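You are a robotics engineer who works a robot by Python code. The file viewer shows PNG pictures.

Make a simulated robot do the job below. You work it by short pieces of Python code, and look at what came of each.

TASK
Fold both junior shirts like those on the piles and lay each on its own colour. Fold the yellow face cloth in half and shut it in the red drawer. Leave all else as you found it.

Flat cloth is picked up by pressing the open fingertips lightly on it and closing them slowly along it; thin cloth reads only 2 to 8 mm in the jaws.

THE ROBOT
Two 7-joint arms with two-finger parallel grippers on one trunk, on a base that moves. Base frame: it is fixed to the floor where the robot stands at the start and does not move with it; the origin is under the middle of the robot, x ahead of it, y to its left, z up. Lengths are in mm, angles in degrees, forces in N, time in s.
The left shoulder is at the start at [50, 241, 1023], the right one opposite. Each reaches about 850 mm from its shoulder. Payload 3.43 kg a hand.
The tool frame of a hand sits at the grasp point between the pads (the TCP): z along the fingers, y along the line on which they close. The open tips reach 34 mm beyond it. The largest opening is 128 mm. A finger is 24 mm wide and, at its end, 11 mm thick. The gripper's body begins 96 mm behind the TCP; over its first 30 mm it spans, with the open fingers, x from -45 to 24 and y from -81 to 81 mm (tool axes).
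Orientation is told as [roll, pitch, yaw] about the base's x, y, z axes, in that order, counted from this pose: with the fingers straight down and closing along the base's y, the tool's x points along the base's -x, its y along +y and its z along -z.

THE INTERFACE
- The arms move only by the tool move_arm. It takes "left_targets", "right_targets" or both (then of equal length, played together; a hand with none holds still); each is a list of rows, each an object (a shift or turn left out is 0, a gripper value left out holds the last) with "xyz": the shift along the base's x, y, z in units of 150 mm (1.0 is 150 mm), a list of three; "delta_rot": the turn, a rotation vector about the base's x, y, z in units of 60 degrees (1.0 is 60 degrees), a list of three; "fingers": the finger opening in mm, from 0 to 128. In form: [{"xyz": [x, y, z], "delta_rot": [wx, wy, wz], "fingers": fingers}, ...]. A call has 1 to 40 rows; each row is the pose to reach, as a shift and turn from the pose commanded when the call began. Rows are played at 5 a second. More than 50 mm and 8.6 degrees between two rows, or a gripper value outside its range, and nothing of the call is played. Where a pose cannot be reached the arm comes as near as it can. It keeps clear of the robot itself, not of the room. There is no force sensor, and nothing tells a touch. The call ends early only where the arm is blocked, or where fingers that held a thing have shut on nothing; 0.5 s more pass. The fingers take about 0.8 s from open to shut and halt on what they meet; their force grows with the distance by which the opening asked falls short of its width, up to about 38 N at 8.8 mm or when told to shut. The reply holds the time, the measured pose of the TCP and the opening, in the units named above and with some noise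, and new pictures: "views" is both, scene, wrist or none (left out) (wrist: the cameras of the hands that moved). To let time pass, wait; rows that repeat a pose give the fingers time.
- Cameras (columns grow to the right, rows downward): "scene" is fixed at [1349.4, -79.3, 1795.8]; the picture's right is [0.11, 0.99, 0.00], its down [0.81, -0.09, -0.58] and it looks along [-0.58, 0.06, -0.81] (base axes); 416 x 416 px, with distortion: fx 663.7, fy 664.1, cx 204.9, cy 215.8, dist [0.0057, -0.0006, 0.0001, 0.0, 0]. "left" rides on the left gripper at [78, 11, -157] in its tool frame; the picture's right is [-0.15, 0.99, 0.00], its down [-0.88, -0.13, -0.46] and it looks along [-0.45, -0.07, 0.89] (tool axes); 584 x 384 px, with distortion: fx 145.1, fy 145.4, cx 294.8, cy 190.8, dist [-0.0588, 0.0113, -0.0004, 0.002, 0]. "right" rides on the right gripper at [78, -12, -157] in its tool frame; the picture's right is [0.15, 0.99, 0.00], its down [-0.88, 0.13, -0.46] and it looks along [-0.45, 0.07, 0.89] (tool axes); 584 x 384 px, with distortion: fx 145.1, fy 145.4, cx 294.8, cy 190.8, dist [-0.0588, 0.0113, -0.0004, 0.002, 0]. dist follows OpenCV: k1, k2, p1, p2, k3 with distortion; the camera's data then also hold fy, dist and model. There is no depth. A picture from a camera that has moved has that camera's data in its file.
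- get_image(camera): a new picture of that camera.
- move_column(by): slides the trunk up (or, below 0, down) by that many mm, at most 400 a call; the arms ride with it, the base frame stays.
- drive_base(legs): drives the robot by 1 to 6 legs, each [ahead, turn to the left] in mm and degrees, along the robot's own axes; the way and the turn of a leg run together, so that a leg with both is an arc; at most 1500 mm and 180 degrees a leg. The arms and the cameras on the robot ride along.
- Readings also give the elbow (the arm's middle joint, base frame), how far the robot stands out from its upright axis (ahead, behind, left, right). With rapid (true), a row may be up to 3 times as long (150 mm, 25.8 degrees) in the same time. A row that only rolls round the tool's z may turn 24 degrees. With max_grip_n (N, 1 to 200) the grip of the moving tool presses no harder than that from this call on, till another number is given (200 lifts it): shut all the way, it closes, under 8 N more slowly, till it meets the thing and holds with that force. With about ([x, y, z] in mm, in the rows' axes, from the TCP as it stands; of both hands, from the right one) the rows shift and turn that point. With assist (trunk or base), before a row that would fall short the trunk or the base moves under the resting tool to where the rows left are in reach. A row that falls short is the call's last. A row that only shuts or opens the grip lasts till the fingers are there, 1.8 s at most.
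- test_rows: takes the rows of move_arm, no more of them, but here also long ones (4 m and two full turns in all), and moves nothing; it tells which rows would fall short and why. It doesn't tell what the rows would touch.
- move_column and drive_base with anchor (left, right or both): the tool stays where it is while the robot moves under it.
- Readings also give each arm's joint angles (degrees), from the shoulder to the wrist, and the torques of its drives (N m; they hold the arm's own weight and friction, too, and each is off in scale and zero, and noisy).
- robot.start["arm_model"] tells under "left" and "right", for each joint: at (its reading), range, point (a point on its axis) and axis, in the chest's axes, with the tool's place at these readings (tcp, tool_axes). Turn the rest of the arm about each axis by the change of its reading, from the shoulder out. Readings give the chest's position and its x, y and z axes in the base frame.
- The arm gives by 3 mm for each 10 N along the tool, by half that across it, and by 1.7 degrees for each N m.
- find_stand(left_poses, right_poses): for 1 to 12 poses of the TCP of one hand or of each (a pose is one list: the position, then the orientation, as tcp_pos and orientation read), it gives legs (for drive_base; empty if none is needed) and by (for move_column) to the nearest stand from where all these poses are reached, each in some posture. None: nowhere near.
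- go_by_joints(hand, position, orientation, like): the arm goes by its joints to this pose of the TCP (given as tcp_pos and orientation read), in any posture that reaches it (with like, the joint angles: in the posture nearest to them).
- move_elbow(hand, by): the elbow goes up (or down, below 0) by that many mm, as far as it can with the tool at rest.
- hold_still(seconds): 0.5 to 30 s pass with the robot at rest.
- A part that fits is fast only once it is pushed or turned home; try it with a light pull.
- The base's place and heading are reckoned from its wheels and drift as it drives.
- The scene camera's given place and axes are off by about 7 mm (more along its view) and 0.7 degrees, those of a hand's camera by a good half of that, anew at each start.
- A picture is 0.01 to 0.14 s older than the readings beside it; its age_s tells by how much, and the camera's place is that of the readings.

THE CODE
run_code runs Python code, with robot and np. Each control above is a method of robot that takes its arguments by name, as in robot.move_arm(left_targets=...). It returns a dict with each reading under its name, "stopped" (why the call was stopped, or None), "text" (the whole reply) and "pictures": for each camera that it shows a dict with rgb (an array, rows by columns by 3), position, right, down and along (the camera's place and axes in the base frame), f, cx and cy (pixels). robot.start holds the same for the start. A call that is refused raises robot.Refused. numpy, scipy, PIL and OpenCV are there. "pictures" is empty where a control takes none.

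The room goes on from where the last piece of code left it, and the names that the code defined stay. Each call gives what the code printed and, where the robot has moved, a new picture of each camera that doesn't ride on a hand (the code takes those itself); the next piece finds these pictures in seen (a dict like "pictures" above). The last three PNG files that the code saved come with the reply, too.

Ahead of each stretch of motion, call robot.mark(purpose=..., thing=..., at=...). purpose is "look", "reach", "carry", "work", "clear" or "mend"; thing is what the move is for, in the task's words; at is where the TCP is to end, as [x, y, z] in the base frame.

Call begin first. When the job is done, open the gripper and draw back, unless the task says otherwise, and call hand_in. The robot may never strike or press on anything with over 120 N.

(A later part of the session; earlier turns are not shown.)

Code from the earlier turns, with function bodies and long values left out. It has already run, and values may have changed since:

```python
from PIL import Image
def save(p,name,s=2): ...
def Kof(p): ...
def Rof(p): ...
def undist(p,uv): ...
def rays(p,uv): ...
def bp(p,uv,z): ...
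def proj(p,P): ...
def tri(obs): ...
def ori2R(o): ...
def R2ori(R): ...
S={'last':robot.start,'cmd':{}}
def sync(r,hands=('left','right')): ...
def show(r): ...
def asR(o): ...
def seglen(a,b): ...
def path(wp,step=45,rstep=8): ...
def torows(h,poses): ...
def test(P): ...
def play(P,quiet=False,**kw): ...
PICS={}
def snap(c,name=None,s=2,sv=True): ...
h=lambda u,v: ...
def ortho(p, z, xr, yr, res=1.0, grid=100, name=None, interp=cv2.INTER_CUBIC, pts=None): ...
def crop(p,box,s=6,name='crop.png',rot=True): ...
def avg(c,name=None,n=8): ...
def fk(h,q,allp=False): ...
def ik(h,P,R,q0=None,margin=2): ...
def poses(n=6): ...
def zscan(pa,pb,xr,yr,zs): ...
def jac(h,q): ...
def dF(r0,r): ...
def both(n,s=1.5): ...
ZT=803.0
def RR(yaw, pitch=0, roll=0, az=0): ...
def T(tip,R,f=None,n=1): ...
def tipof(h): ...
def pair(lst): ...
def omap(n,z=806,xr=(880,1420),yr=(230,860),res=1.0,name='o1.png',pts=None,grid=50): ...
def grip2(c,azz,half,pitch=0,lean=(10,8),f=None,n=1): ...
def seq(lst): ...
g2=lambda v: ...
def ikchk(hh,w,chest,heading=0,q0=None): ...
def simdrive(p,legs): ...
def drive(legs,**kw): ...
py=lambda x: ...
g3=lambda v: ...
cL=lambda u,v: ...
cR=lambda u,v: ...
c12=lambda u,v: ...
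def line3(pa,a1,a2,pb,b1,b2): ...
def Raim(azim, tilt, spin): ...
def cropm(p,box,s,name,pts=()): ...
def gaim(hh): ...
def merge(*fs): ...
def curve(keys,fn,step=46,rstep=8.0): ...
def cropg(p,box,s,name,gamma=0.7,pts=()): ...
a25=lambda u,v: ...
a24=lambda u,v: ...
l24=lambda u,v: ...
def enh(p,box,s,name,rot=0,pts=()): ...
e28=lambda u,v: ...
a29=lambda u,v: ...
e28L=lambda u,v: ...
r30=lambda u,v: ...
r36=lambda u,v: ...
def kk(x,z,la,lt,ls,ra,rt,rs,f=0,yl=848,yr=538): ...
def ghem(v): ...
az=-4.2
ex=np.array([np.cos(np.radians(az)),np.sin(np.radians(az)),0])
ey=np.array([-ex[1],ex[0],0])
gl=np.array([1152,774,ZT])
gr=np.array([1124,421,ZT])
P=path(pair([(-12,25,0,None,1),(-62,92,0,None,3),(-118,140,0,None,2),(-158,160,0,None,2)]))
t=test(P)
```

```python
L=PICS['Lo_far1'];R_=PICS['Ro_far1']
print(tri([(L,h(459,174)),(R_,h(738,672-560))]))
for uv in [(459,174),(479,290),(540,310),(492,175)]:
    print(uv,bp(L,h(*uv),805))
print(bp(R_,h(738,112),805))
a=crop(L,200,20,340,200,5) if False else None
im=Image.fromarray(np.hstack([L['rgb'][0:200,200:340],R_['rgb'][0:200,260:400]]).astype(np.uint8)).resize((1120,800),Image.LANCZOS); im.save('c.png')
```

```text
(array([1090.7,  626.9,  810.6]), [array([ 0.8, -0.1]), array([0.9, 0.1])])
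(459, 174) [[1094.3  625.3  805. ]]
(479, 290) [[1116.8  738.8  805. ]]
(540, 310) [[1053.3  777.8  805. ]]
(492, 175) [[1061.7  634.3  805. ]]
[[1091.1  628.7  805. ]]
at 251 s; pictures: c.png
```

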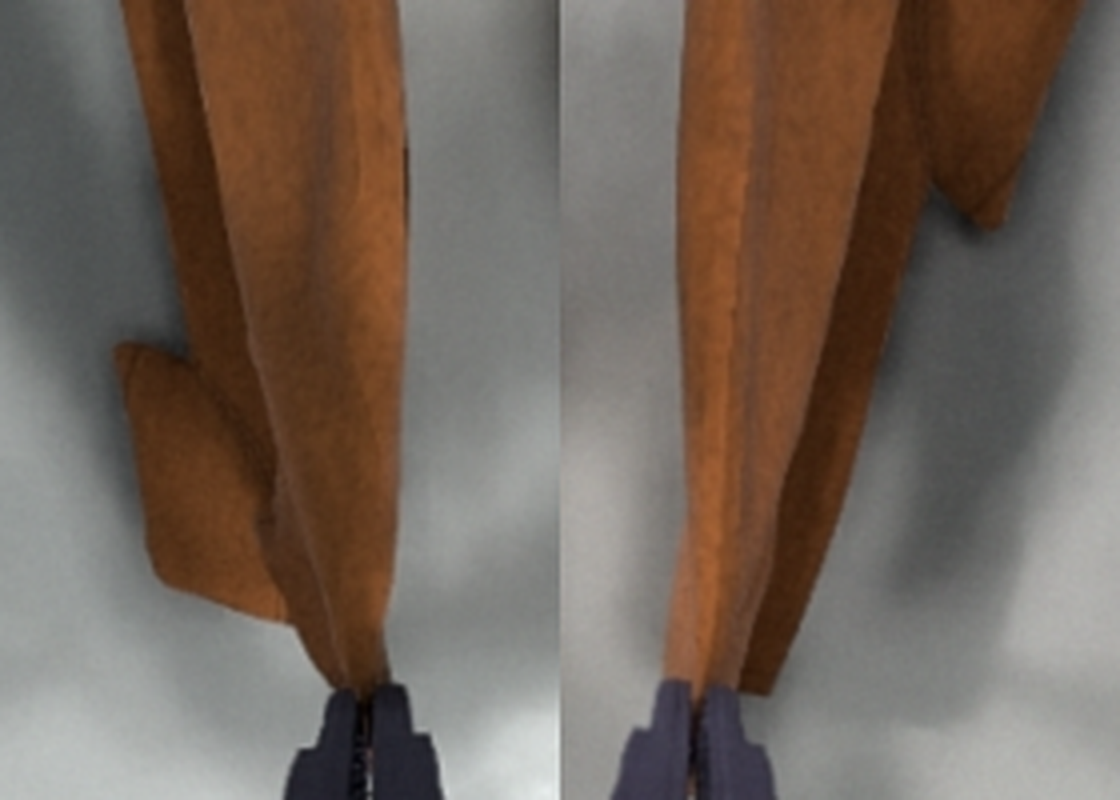

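```python
print(list(PICS))
cl=lambda u,v:(200+u/4,v/4); cr=lambda u,v:(260+(u-560)/4,v/4)
print('armpit',tri([(L,cl(188,358)),(R_,cr(930,180))]))
print('tip',tri([(L,cl(118,345)),(R_,cr(997,228))]))
a=PICS['Lo_far1'];b=PICS['Ro_far1']
Image.fromarray(np.vstack([a['rgb'],b['rgb']]).astype(np.uint8)).resize((1168,1536),Image.LANCZOS).save('c.png')
L0=PICS['Lo_far0']
for uv in [(352,150),(360,315),(428,148)]: print(uv,bp(L0,h(*uv),805))
print(L['position'],R_['position'])
```

```text
['L1', 'R1', 'S1', 'L2', 'R2', 'L3', 'R3', 'L4', 'R4', 'L5', 'R5', 'L6', 'R6', 'L7', 'R7', 'L8', 'R8', 'L9', 'R9', 'L10', 'R10', 'L11', 'R11', 'L12', 'R12', 'L13', 'R13', 'L14', 'R14', 'L15', 'R15', 'L16', 'R16', 'L17', 'R17', 'L18', 'R18', 'L19', 'R19', 'L20', 'R20', 'L21', 'R21', 'L22', 'R22', 'L23', 'R23', 'L24', 'R24', 'R25', 'R26', 'R27', 'L28', 'R28', 'L29', 'R29', 'L30', 'R30', 'L31', 'R31', 'L32', 'L33', 'R33', 'L34', 'L35', 'L36', 'R36', 'L37', 'R37', 'L38', 'R38', 'R39', 'R40', 'L41', 'R41', 'L42', 'R42', 'L43', 'R43', 'L44', 'R44', 'L45', 'R45', 'L46', 'R46', 'L47', 'R47', 'L48', 'R48', 'L49', 'R49', 'L50', 'R50', 'L51', 'R51', 'L52', 'R52', 'L53', 'R53', 'Lo_far0', 'Ro_far0', 'Lo_far1', 'Ro_far1']
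armpit (array([1057.4,  639.8,  809.5]), [array([ 1. , -0.2]), array([1.2, 0.1])])
tip (array([1091.6,  625.7,  808.9]), [array([ 0.3, -0. ]), array([0.3, 0. ])])
(352, 150) [[1252.5  625.5  805. ]]
(360, 315) [[1298.2  708.4  805. ]]
(428, 148) [[1210.9  635.4  805. ]]
[ 978.2  709.8 1153.7] [ 959.6  510.2 1154. ]
at 251 s; pictures: c.png
```

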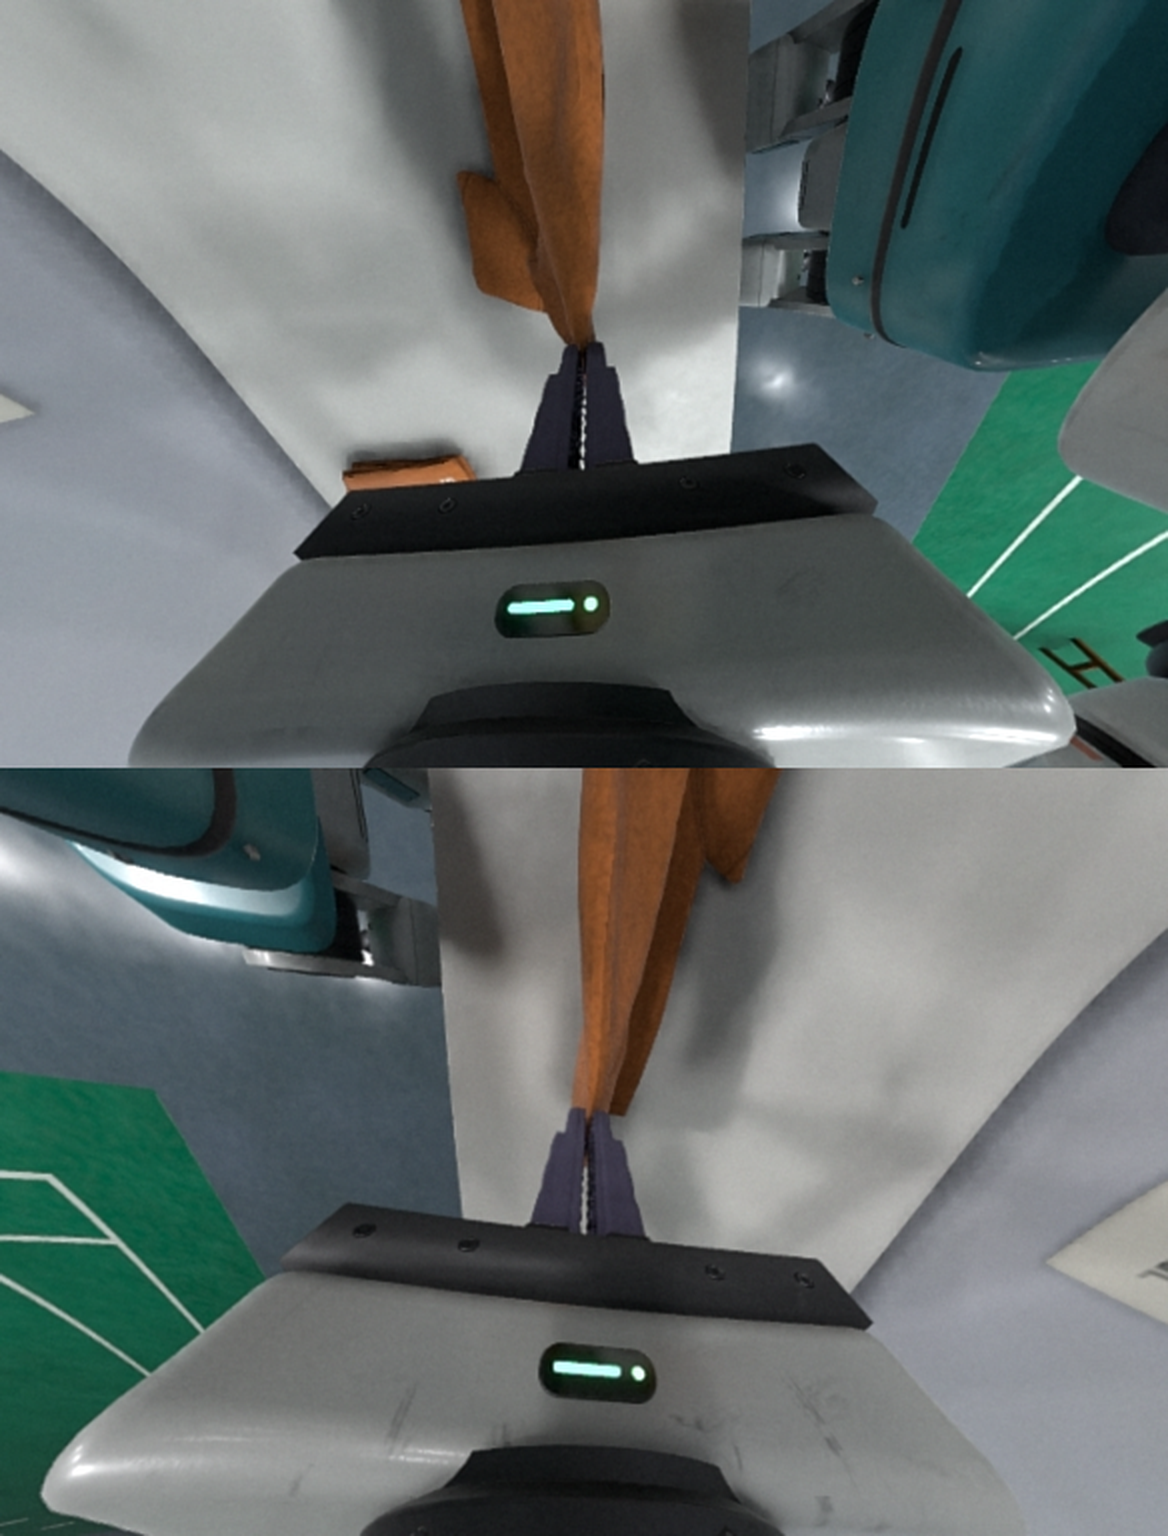

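```python
P=path(pair([(-157,143,0,None,1),(-118,110,2,None,3),(-76,75,6,None,3),(-44,42,10,None,2),(-20,10,14,None,2)]))
t=test(P); print(t['text'][:300])
if 'every row' in t['text']:
    robot.mark(purpose='work',thing='orange junior shirt: lay it back over the far sleeve',at=[float(x) for x in P['left'][-1][0]])
    play(P); both('o_far2'); omap('o_far2',806,(880,1300),(330,880),1.0)
```

```text
11 rows: every row is in reach
every row is in reach
t 254.1 stopped None base [629.1, 710.1, -2.5] chest [634.7, 711.8, 1123.6]
  left [1140.1, 774.8, 846.2] [13.7, 0.0, 85.7] w 4.0 elb [1001.0, 998.0, 1095.0] q [84.6, 15.0, -90.0, 65.6, -83.9, 95.6, -40.9]
  right [1111.8, 421.8, 845.8] [-14.0, 0.2, -94.1] w 3.7 elb [915.0, 273.0, 1146.0] q [96.7, 40.0, -110.2, 77.9, -72.8, 86.8, -53.9]
at 256 s; pictures: scene, both.png, o1.png
```

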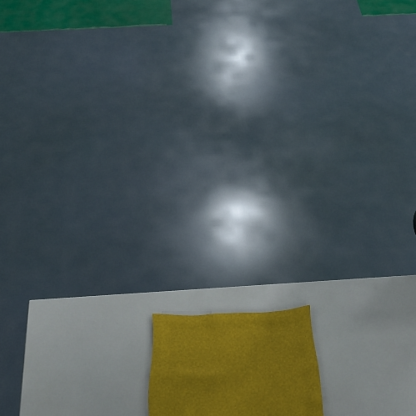

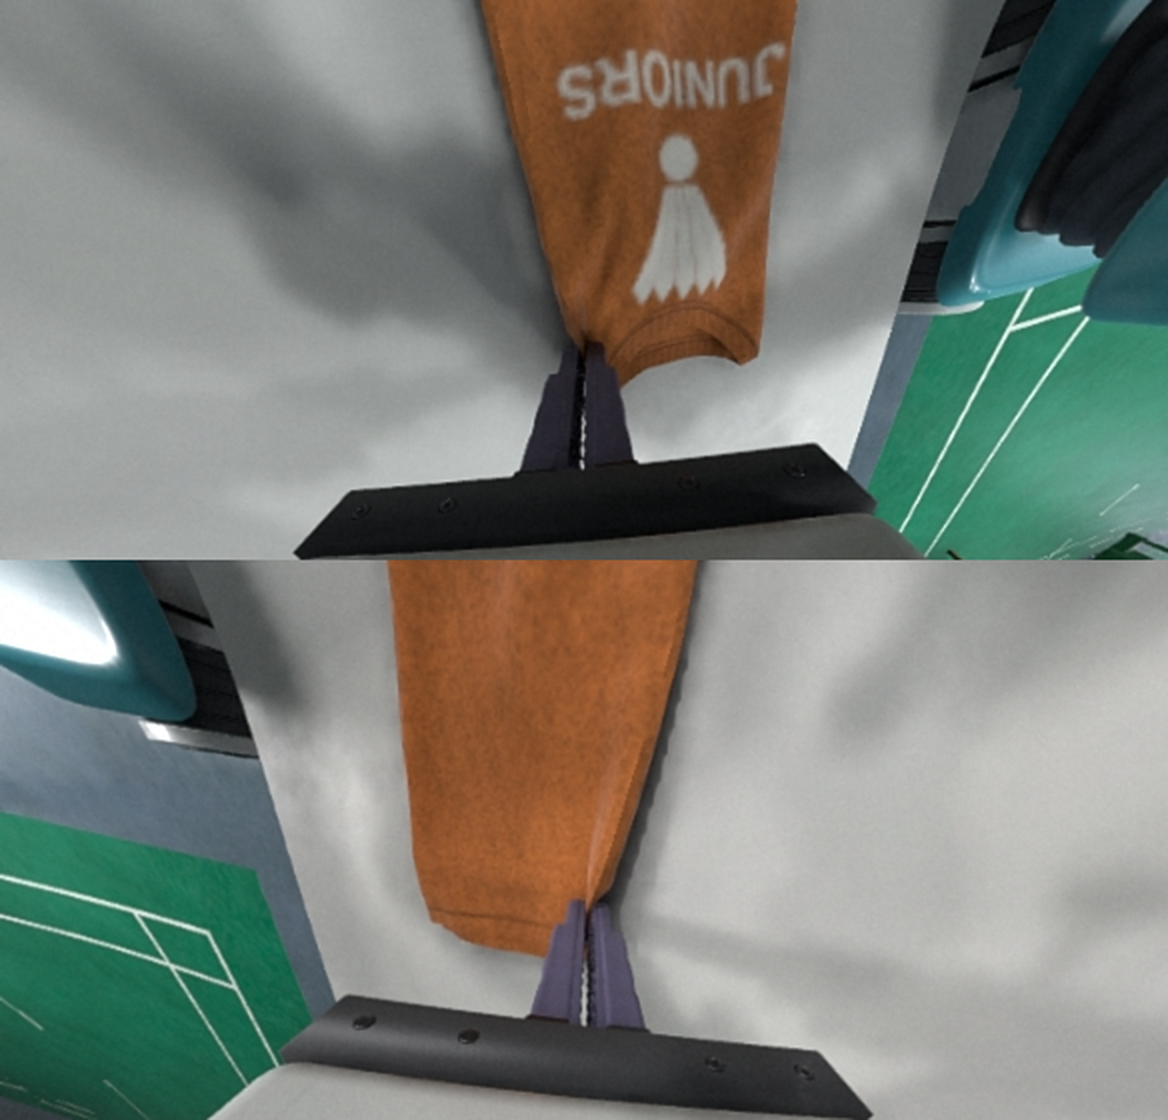

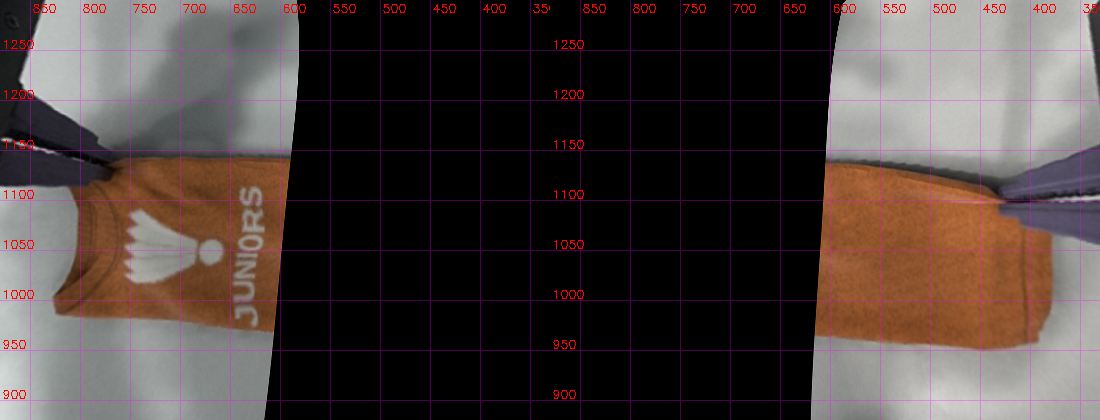

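```python
wp=pair([(-15,10,14,None,1),(-9,13,12,30,2),(9,22,8,50,2),(12,55,5,60,1)])
wp['left'].append(T([975,650,ZT+140],RR(180,-10,0,az),60,1))
wp['right'].append(T([1135,555,ZT+140],RR(-180,8,0,az),60,1))
P=path(wp); print(len(P['left']))
t=test(P); print(t['text'][:400])
c=np.array([1052,597,ZT]);A0=90+az
w2=seq([grip2(c+[0,0,55],A0,56,0,(10,8),60,3),grip2(c+[0,0,0.5],A0,56,0,(10,8),60,2)])
PP=path({k:wp[k]+w2[k] for k in wp}); print(len(PP['left'])); print(test(PP)['text'][:400])
```

```text
18
18 rows: every row is in reach
every row is in reach
23
23 rows: every row is in reach
every row is in reach
at 259 s; pictures: scene
```

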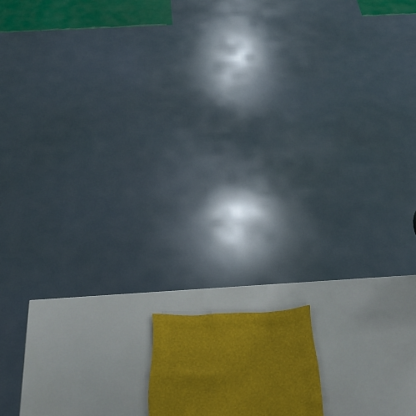

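```python
wp=pair([(-15,10,14,None,1),(-9,13,12,30,2),(9,22,8,50,2),(12,55,5,60,1)])
P=path(wp)
wp['left'].append(T([975,650,ZT+140],RR(180,-10,0,az),60,1))
wp['right'].append(T([1135,550,ZT+140],RR(-180,8,0,az),60,1))
P=path(wp)
robot.mark(purpose='reach',thing='orange junior shirt: its middle, for the half fold',at=[float(x) for x in P['left'][-1][0]])
play(P); both('o_mid0'); omap('o_mid0',808,(880,1250),(330,880),0.8)
```

```text
t 263.7 stopped None base [629.2, 710.1, -2.5] chest [635.1, 711.7, 1124.7]
  left [968.5, 650.5, 976.9] [-0.1, 10.2, 175.5] w 60.3 elb [997.0, 945.0, 1198.0] q [103.3, 5.2, -85.2, 109.2, -85.4, 93.6, 102.4]
  right [1139.2, 549.6, 976.9] [0.2, -8.1, 175.6] w 60.3 elb [943.0, 354.0, 1229.0] q [112.3, 22.8, -110.8, 73.9, -61.2, 90.5, 48.0]
at 264 s; pictures: scene, both.png, o1.png
```

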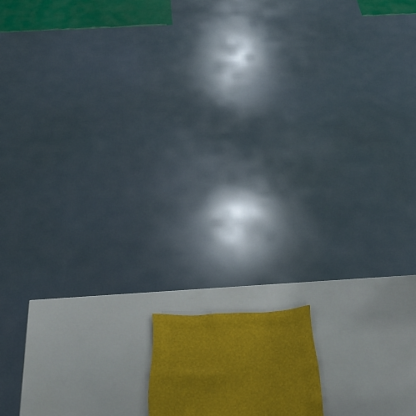

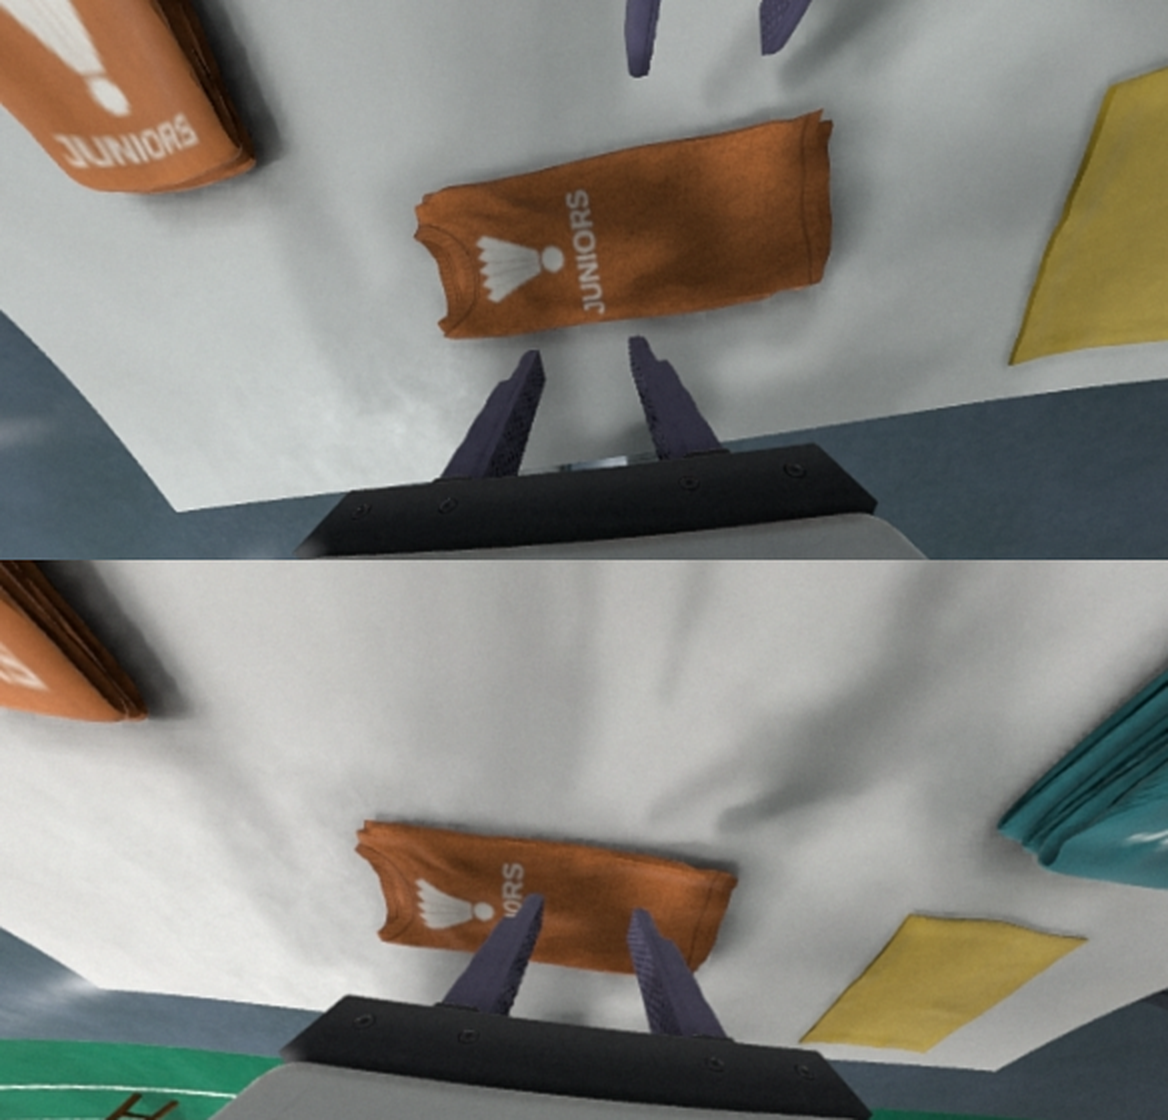

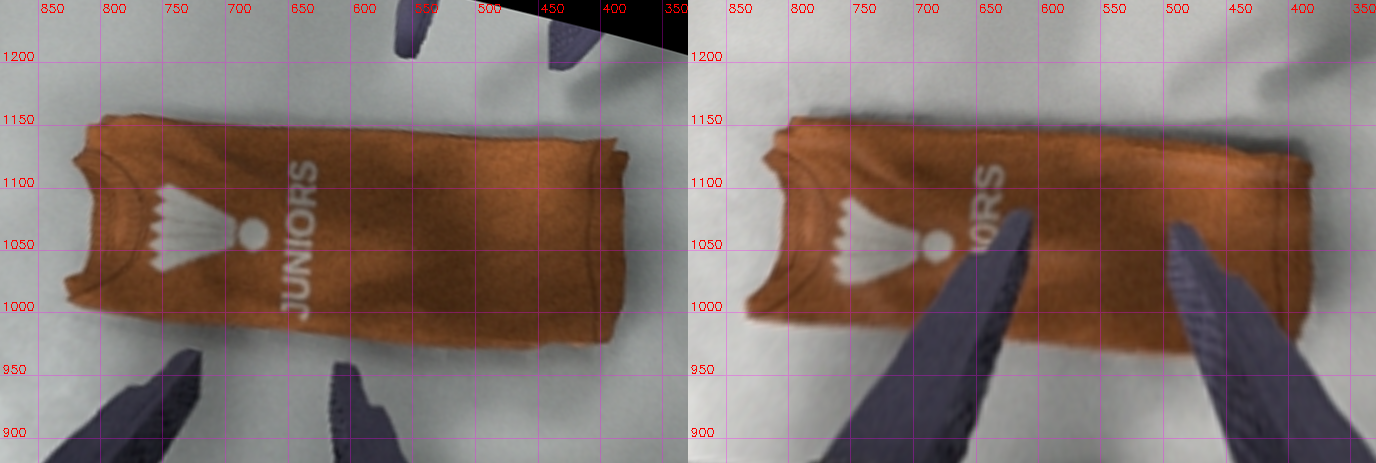

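```python
az=-4.0; A0=90+az; c=np.array([1060,596,ZT]); half=54
w2=seq([grip2(c+[0,0,55],A0,half,0,(10,8),60,3),grip2(c+[0,0,18],A0,half,0,(10,8),60,1),grip2(c+[0,0,0.5],A0,half,0,(10,8),60,2)])
P=path(w2); t=test(P)
if 'every row' in t['text']:
    robot.mark(purpose='reach',thing='orange junior shirt: its middle, for the half fold',at=[float(x) for x in P['left'][-1][0]])
    play(P); both('o_mid1')
    print(tipof('left'),tipof('right'))
```

```text
6 rows: every row is in reach
t 265.3 stopped None base [629.1, 710.1, -2.5] chest [634.1, 712.0, 1125.0]
  left [1000.0, 599.7, 839.9] [0.2, 9.9, 176.1] w 60.1 elb [1001.0, 897.0, 1123.0] q [90.2, -3.9, -99.7, 95.5, -100.6, 81.7, 99.5]
  right [1118.6, 592.1, 839.3] [0.1, -8.0, 175.8] w 60.1 elb [967.0, 373.0, 1167.0] q [99.7, 18.8, -115.0, 79.1, -69.2, 75.2, 55.5]
[1006.1  599.8  803.5] [1113.9  592.2  803.5]
at 267 s; pictures: scene, both.png
```

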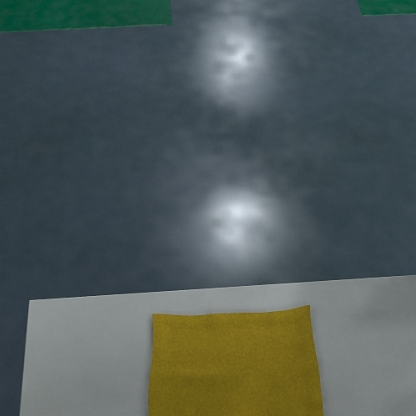

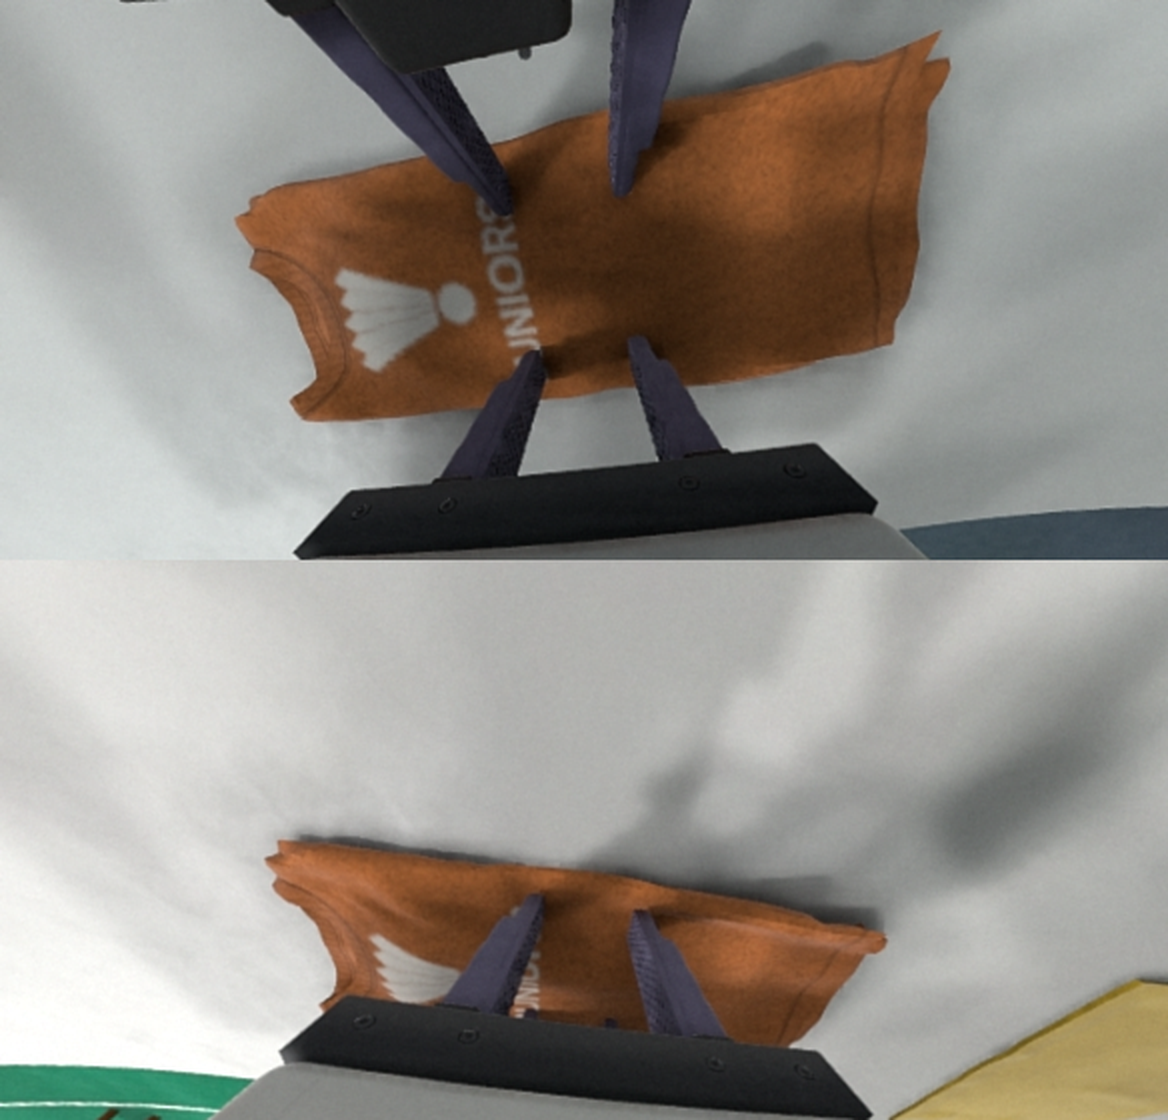

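```python
P=path(seq([grip2(c+[0,0,0.5],A0,half,0,(10,8),0,7)]))
robot.mark(purpose='work',thing='orange junior shirt: pinch its middle',at=[float(x) for x in P['left'][-1][0]])
play(P); both('o_mid2')
```

```text
t 275.1 stopped None base [629.2, 710.1, -2.5] chest [634.3, 711.9, 1124.7]
  left [1000.3, 599.4, 840.1] [-0.1, 10.3, 176.1] w 8.8 elb [1001.0, 895.0, 1123.0] q [90.4, -4.2, -99.8, 95.4, -100.8, 81.9, 99.8]
  right [1118.9, 592.2, 839.4] [0.0, -8.0, 176.2] w 6.2 elb [967.0, 373.0, 1167.0] q [99.7, 18.9, -114.9, 79.1, -69.2, 75.3, 55.1]
at 275 s; pictures: scene, both.png
```

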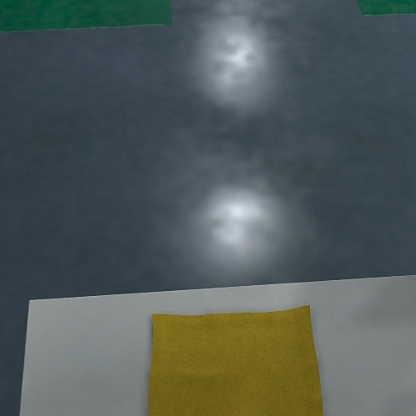

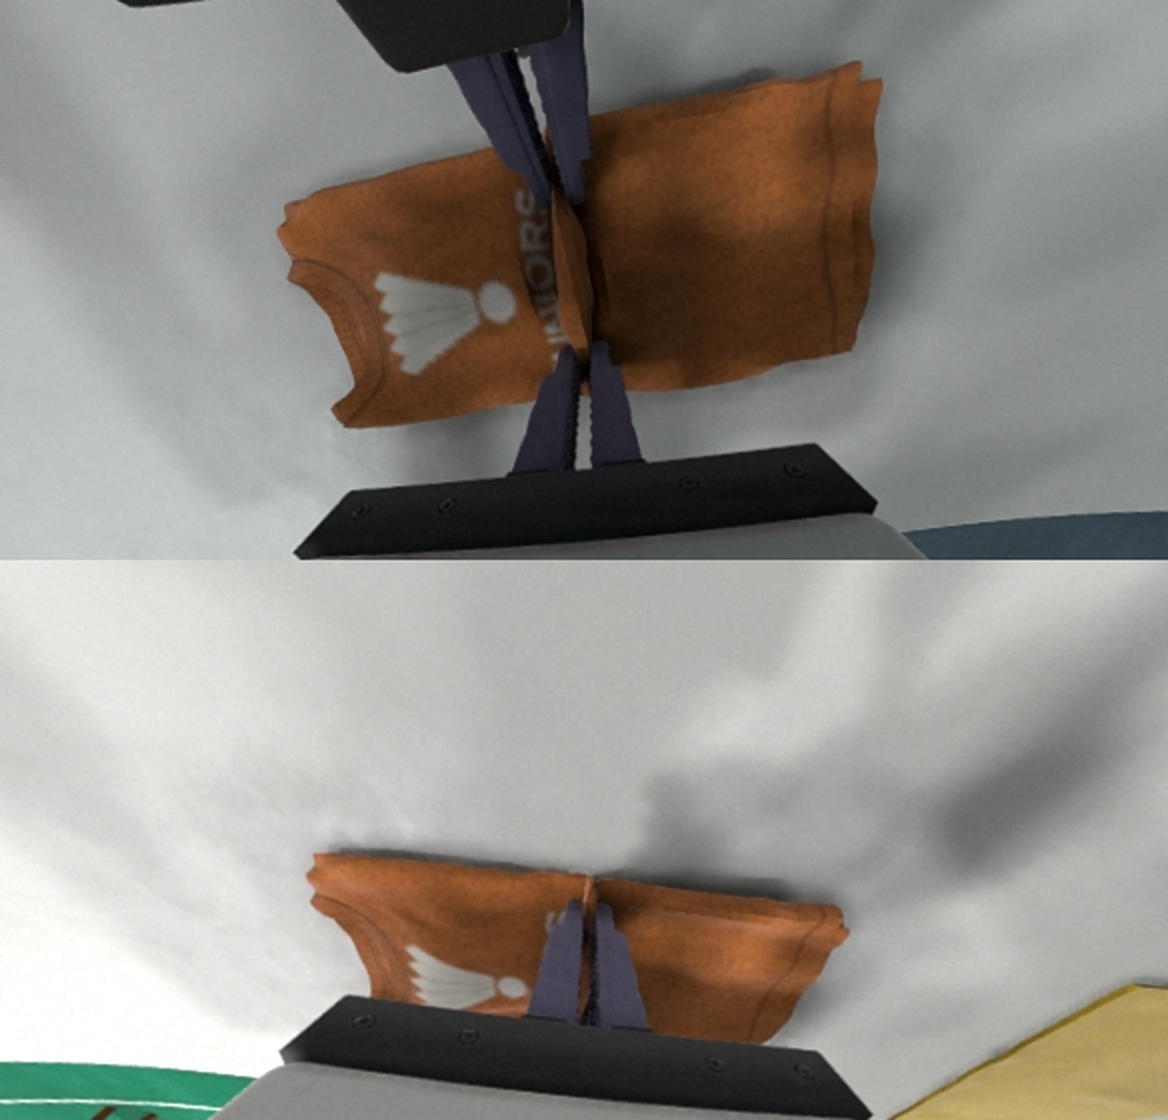

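```python
keys=[(0,[1060,596,803.5,A0,54,0,10,8]),(2,[1060,596,840,A0,54,0,10,8]),(7,[1060,598,1000,A0,54.5,0,9,7]),(10,[1064,606,1065,72,55,0,8,6.5]),(16,[1080,630,1105,28,55.5,-10,7,6]),(21,[1092,645,1115,-2.5,55.5,-25,7,6])]
P=curve(keys,g2); t=test(P)
if 'every row' in t['text']:
    robot.mark(purpose='carry',thing='orange junior shirt, to the orange pile',at=[float(x) for x in P['left'][-1][0]])
    play(P); a,b=both('o_up')
    Image.fromarray(np.vstack([a['rgb'],b['rgb']]).astype(np.uint8)).resize((1168,1536),Image.LANCZOS).save('both.png')
```

```text
22 rows: every row is in reach
t 280.0 stopped None base [629.2, 710.1, -2.5] chest [635.1, 711.6, 1123.8]
  left [1080.9, 704.7, 1145.2] [-25.0, 6.2, 84.5] w 8.6 elb [959.0, 1024.0, 1270.0] q [118.7, 19.5, -78.6, 98.6, -83.2, 95.1, -9.9]
  right [1075.4, 586.3, 1145.1] [-24.9, -5.6, 90.1] w 5.9 elb [810.0, 315.0, 1357.0] q [150.5, 31.7, -117.3, 107.3, -59.9, 70.4, 154.0]
at 281 s; pictures: scene, both.png
```

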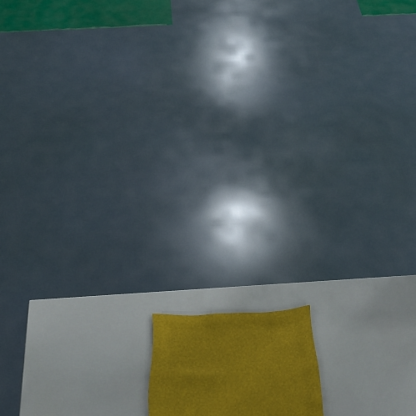

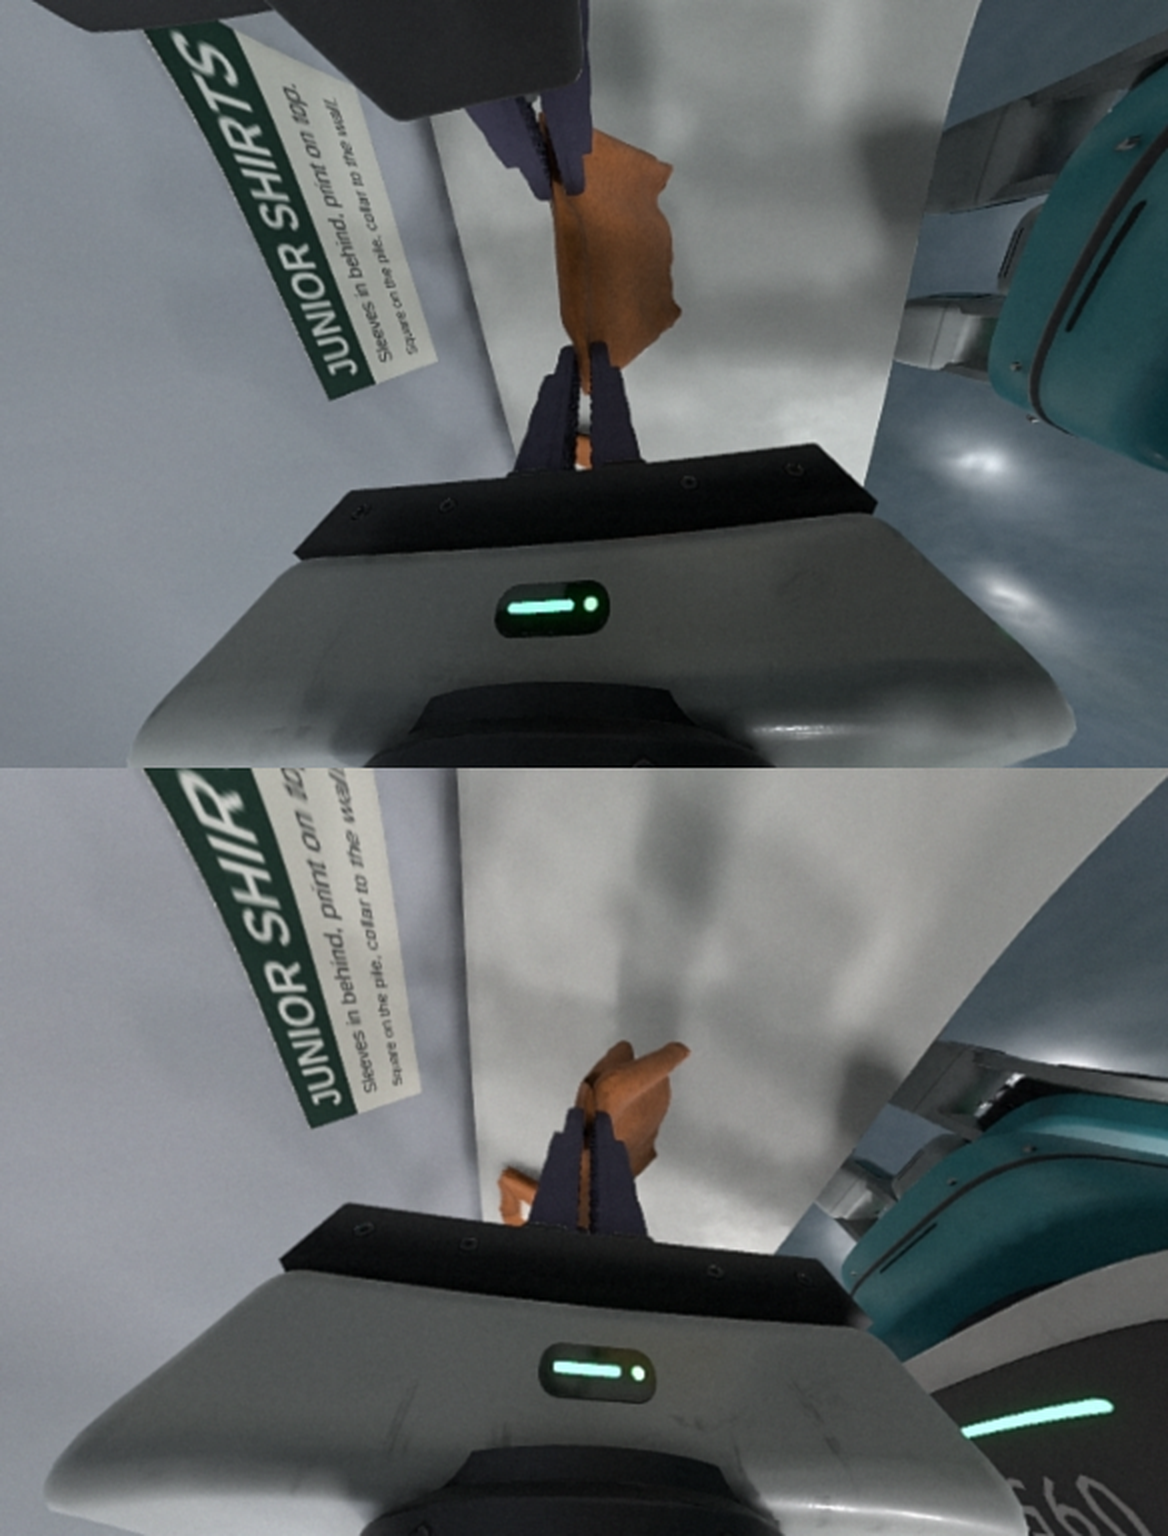

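```python
print(S['last']['text']); print(robot.start['text'][:1500])
Image.fromarray(robot.start['pictures']['scene']['rgb'].astype(np.uint8)).resize((832,832),Image.LANCZOS).save('c.png')
```

```text
clock: 280.0
left_tcp_pos: [1080.9, 704.7, 1145.2]
left_orientation: [-25.0, 6.2, 84.5]
left_grip_width: 8.6
left_joint angles: [118.7, 19.5, -78.6, 98.6, -83.2, 95.1, -9.9]
left_joint torques: [13.39, 1.1, 4.09, -2.82, -0.53, -0.03, -0.06]
left_elbow: [959.0, 1024.0, 1270.0]
right_tcp_pos: [1075.4, 586.3, 1145.1]
right_orientation: [-24.9, -5.6, 90.1]
right_grip_width: 5.9
right_joint angles: [150.5, 31.7, -117.3, 107.3, -59.9, 70.4, 154.0]
right_joint torques: [7.53, -1.24, 5.73, -3.82, -0.51, -0.21, 0.06]
right_elbow: [810.0, 315.0, 1357.0]
left joints allow a turn about the tool's z of: [160.0, -180.0]
right joints allow a turn about the tool's z of: [30.0, -330.0]
trunk travel left (down, up): [-295.0, 106.0]
robot x, y, heading: [629.2, 710.1, -2.5]
stands out: [480.0, 280.0, 380.0, 460.0]
chest position: [635.1, 711.6, 1123.8]
chest axes: [[0.999, -0.0439, -0.0002], [0.0439, 0.999, 0.0002], [0.0002, -0.0002, 1.0]]
clock: 0.0
left_tcp_pos: [391.3, 201.9, 961.0]
left_orientation: [-0.2, -0.1, 0.2]
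left_grip_width: 128.0
left_joint angles: [123.8, 47.5, -98.3, 109.6, -63.0, 98.0, -117.4]
left_joint torques: [11.98, -1.5, 4.39, -2.69, -0.09, -0.01, -0.03]
left_elbow: [238.0, 456.0, 1145.0]
right_tcp_pos: [416.5, -143.2, 948.7]
right_orientation: [0.0, 0.0, -0.1]
right_grip_width: 128.0
right_joint angles: [117.5, 36.4, -94.6, 102.7, -65.9, 96.5, -113.1]
right_joint torques: [10.12, -1.5, 7.27, -1.18, -0.01, -0.06, 0.04]
right_elbow: [283.0, -409.0, 1142.0]
trunk travel left (down, up): [-194.0, 207.0]
robot x, y, heading: [-4.0, -0.1, -0.2]
stands out: [460.0, 280.0, 520.0, 470.0]
chest position: [0.0, -0.0, 1023.1]
chest axes: [[1.0, 0.0, 0.0], [0.0, 1.0, 0.0], [0.0, 0.0, 1.0]]
at 281 s; pictures: c.png
```

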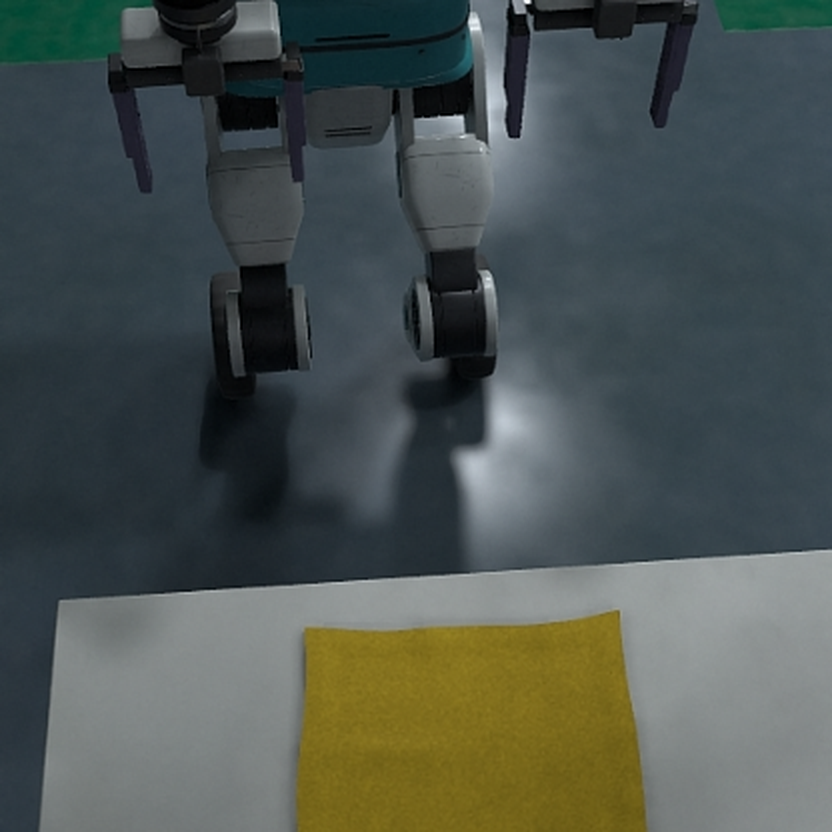

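```python
simdrive((629.2,710.1,-2.5),[[-205,20],[0,69],[205,0],[335,-89]])
print()
simdrive((629.2,710.1,-2.5),[[-215,15],[0,69],[225,0],[315,-84]])
# reach at the pile from there
for bx,by in [(640,1085),(650,1085),(650,1075)]:
    ch=[bx+6,by+2,1124]
    for nm,w in [('far',grip2([1425,1035,850+225],-1,55.5,-58,(7,6))),('mid',grip2([1330,1035,850+115],-1,55.5,-45,(7,6))),('end',grip2([1225,1035,866],-1,55.5,-30,(7,6)))]:
        print(bx,by,nm,[ikchk(hh,w[hh],ch,-2.5) for hh in w])
```

```text
427 683 17.5
   427 683 86.5
   439 888 86.5
   664 1090 -2.5

   416 691 12.5
   416 691 81.5
   449 914 81.5
   671 1097 -2.5
640 1085 far [(array([ 104.9,   11.9,  -97.9,   63.6, -122.1,   54. ,  -26. ]), np.float64(0.0005616742157382572)), (array([ 121.5,   10.9, -129.8,   67. ,  -99.5,   33.9,  158. ]), np.float64(0.0009139797330819581))]
640 1085 mid [(array([  99.5,   18.9,  -97.9,   84. , -121.7,   63.6,  -15.8]), np.float64(0.0005406188715164316)), (array([ 120. ,   18.3, -128.2,   87.7, -105.3,   40.9,  168.7]), np.float64(0.0011806806686320507))]
640 1085 end [(array([  93.4,   22. ,  -98.8,   96.6, -116.6,   69.2,   -8.8]), np.float64(0.0005870249658809368)), (array([ 109.3,   26.4, -119.3,  100.9, -106.8,   52.6,  170. ]), np.float64(0.002780579922796578))]
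650 1085 far [(array([ 105.1,   13.2,  -97.7,   67.2, -123.3,   55.5,  -24. ]), np.float64(0.000536703919192166)), (array([ 122.4,   12.4, -129. ,   70.6, -102.5,   35. ,  161. ]), np.float64(0.0010284731216712855))]
650 1085 mid [(array([  99.7,   19.7,  -97.7,   86.8, -122.4,   64.8,  -14.1]), np.float64(0.0005691830776498374)), (array([ 119.2,   20.4, -125.6,   90.5, -108.2,   43.6,  170. ]), np.float64(0.001497855719899818))]
650 1085 end [(array([  93.4,   22.5,  -98.8,   99. , -117.2,   70. ,   -7.1]), np.float64(0.0006200761625437858)), (array([ 105. ,   29.2, -113.3,  103.4, -110.5,   57.7,  170. ]), np.float64(0.003221675324911623))]
650 1075 far [(array([ 105. ,   14.9,  -97.4,   68.5, -123.5,   55.4,  -24.4]), np.float64(0.0005355344595238298)), (array([ 122.3,   10.9, -129.1,   69.7, -102.2,   35.3,  161.6]), np.float64(0.0010150051814365234))]
650 1075 mid [(array([  99.5,   21.4,  -97.5,   88. , -122.5,   64.6,  -14.6]), np.float64(0.0005841979620912088)), (array([ 117.6,   19.8, -123.2,   89.8, -109.1,   45.6,  170. ]), np.float64(0.0017856373298778551))]
650 1075 end [(array([  93.4,   24.3,  -98.7,  100.1, -117.3,   69.9,   -7.7]), np.float64(0.0006363619655952065)), (array([ 102.6,   28.3, -110.2,  102.6, -111.7,   60.2,  170. ]), np.float64(0.003436248389720289))]
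at 281 s; pictures: none, as the robot has not moved
```

```python
legs=[[-230,20],[0,69],[222,0],[335,-89]]
simdrive((629.2,710.1,-2.5),legs)
robot.mark(purpose='carry',thing='orange junior shirt, to the orange pile',at=[1095,1080,1145])
r=drive(legs)
a,b=both('o_pile0')
Image.fromarray(np.vstack([a['rgb'],b['rgb']]).astype(np.uint8)).resize((1168,1536),Image.LANCZOS).save('both.png')
```

```text
402 680 17.5
   402 680 86.5
   416 902 86.5
   641 1104 -2.5
t 291.2 stopped None base [633.2, 1114.7, -2.0] chest [632.7, 1112.9, 1123.8]
  left [1078.2, 1109.2, 1145.8] [-25.2, 6.2, 84.5] w 8.4 elb [955.0, 1428.0, 1270.0] q [118.6, 19.7, -78.5, 98.9, -83.4, 95.1, -10.1]
  right [1073.4, 990.3, 1145.9] [-25.3, -5.5, 90.3] w 5.7 elb [809.0, 717.0, 1357.0] q [150.7, 31.8, -117.2, 107.5, -60.2, 70.4, 154.5]
cut short: leg 4
at 293 s; pictures: scene, both.png
```

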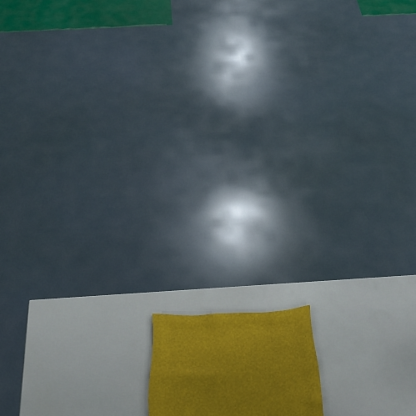

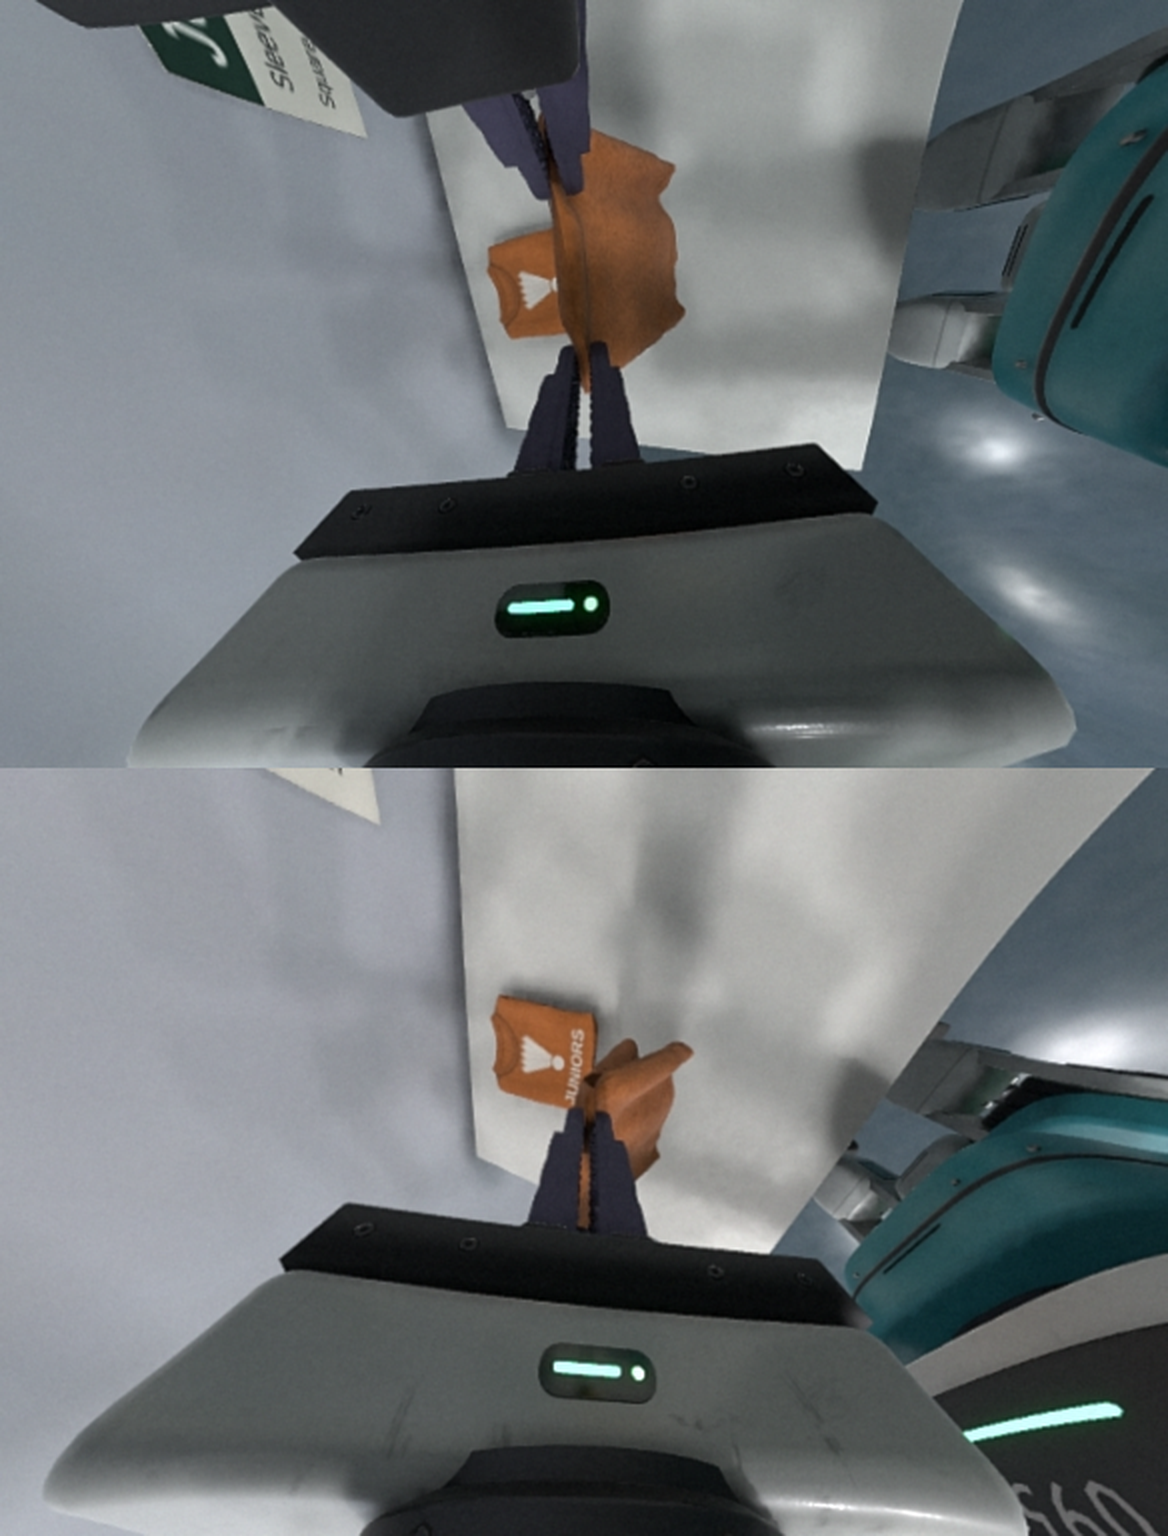

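```python
print(r['text']); print(r['stopped'], [k for k in r])
omap('o_pile0',850,(1150,1520),(880,1200),0.5)
omap('o_pile0',803,(700,1600),(700,1500),1.4,name='o2.png',grid=100)
```

```text
clock: 291.2
left_tcp_pos: [1078.2, 1109.2, 1145.8]
left_orientation: [-25.2, 6.2, 84.5]
left_grip_width: 8.4
left_joint angles: [118.6, 19.7, -78.5, 98.9, -83.4, 95.1, -10.1]
left_joint torques: [13.5, 1.7, 4.39, -2.54, -0.56, -0.18, -0.08]
left_elbow: [955.0, 1428.0, 1270.0]
right_tcp_pos: [1073.4, 990.3, 1145.9]
right_orientation: [-25.3, -5.5, 90.3]
right_grip_width: 5.7
right_joint angles: [150.7, 31.8, -117.2, 107.5, -60.2, 70.4, 154.5]
right_joint torques: [8.07, -1.8, 5.02, -3.54, -0.67, -0.22, 0.12]
right_elbow: [809.0, 717.0, 1357.0]
trunk travel left (down, up): [-295.0, 106.0]
robot x, y, heading: [633.2, 1114.7, -2.0]
stands out: [480.0, 280.0, 390.0, 460.0]
chest position: [632.7, 1112.9, 1123.8]
chest axes: [[0.9993, -0.0376, -0.0001], [0.0376, 0.9993, -0.0002], [0.0001, 0.0002, 1.0]]
cut short: leg 4
None ['stopped', 'text', 'clock', 'left_tcp_pos', 'left_orientation', 'left_grip_width', 'left_joint angles', 'left_joint torques', 'left_elbow', 'right_tcp_pos', 'right_orientation', 'right_grip_width', 'right_joint angles', 'right_joint torques', 'right_elbow', 'trunk travel left (down, up)', 'robot x, y, heading', 'stands out', 'chest position', 'chest axes', 'cut short', 'pictures']
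at 293 s; pictures: o1.png, o2.png
```

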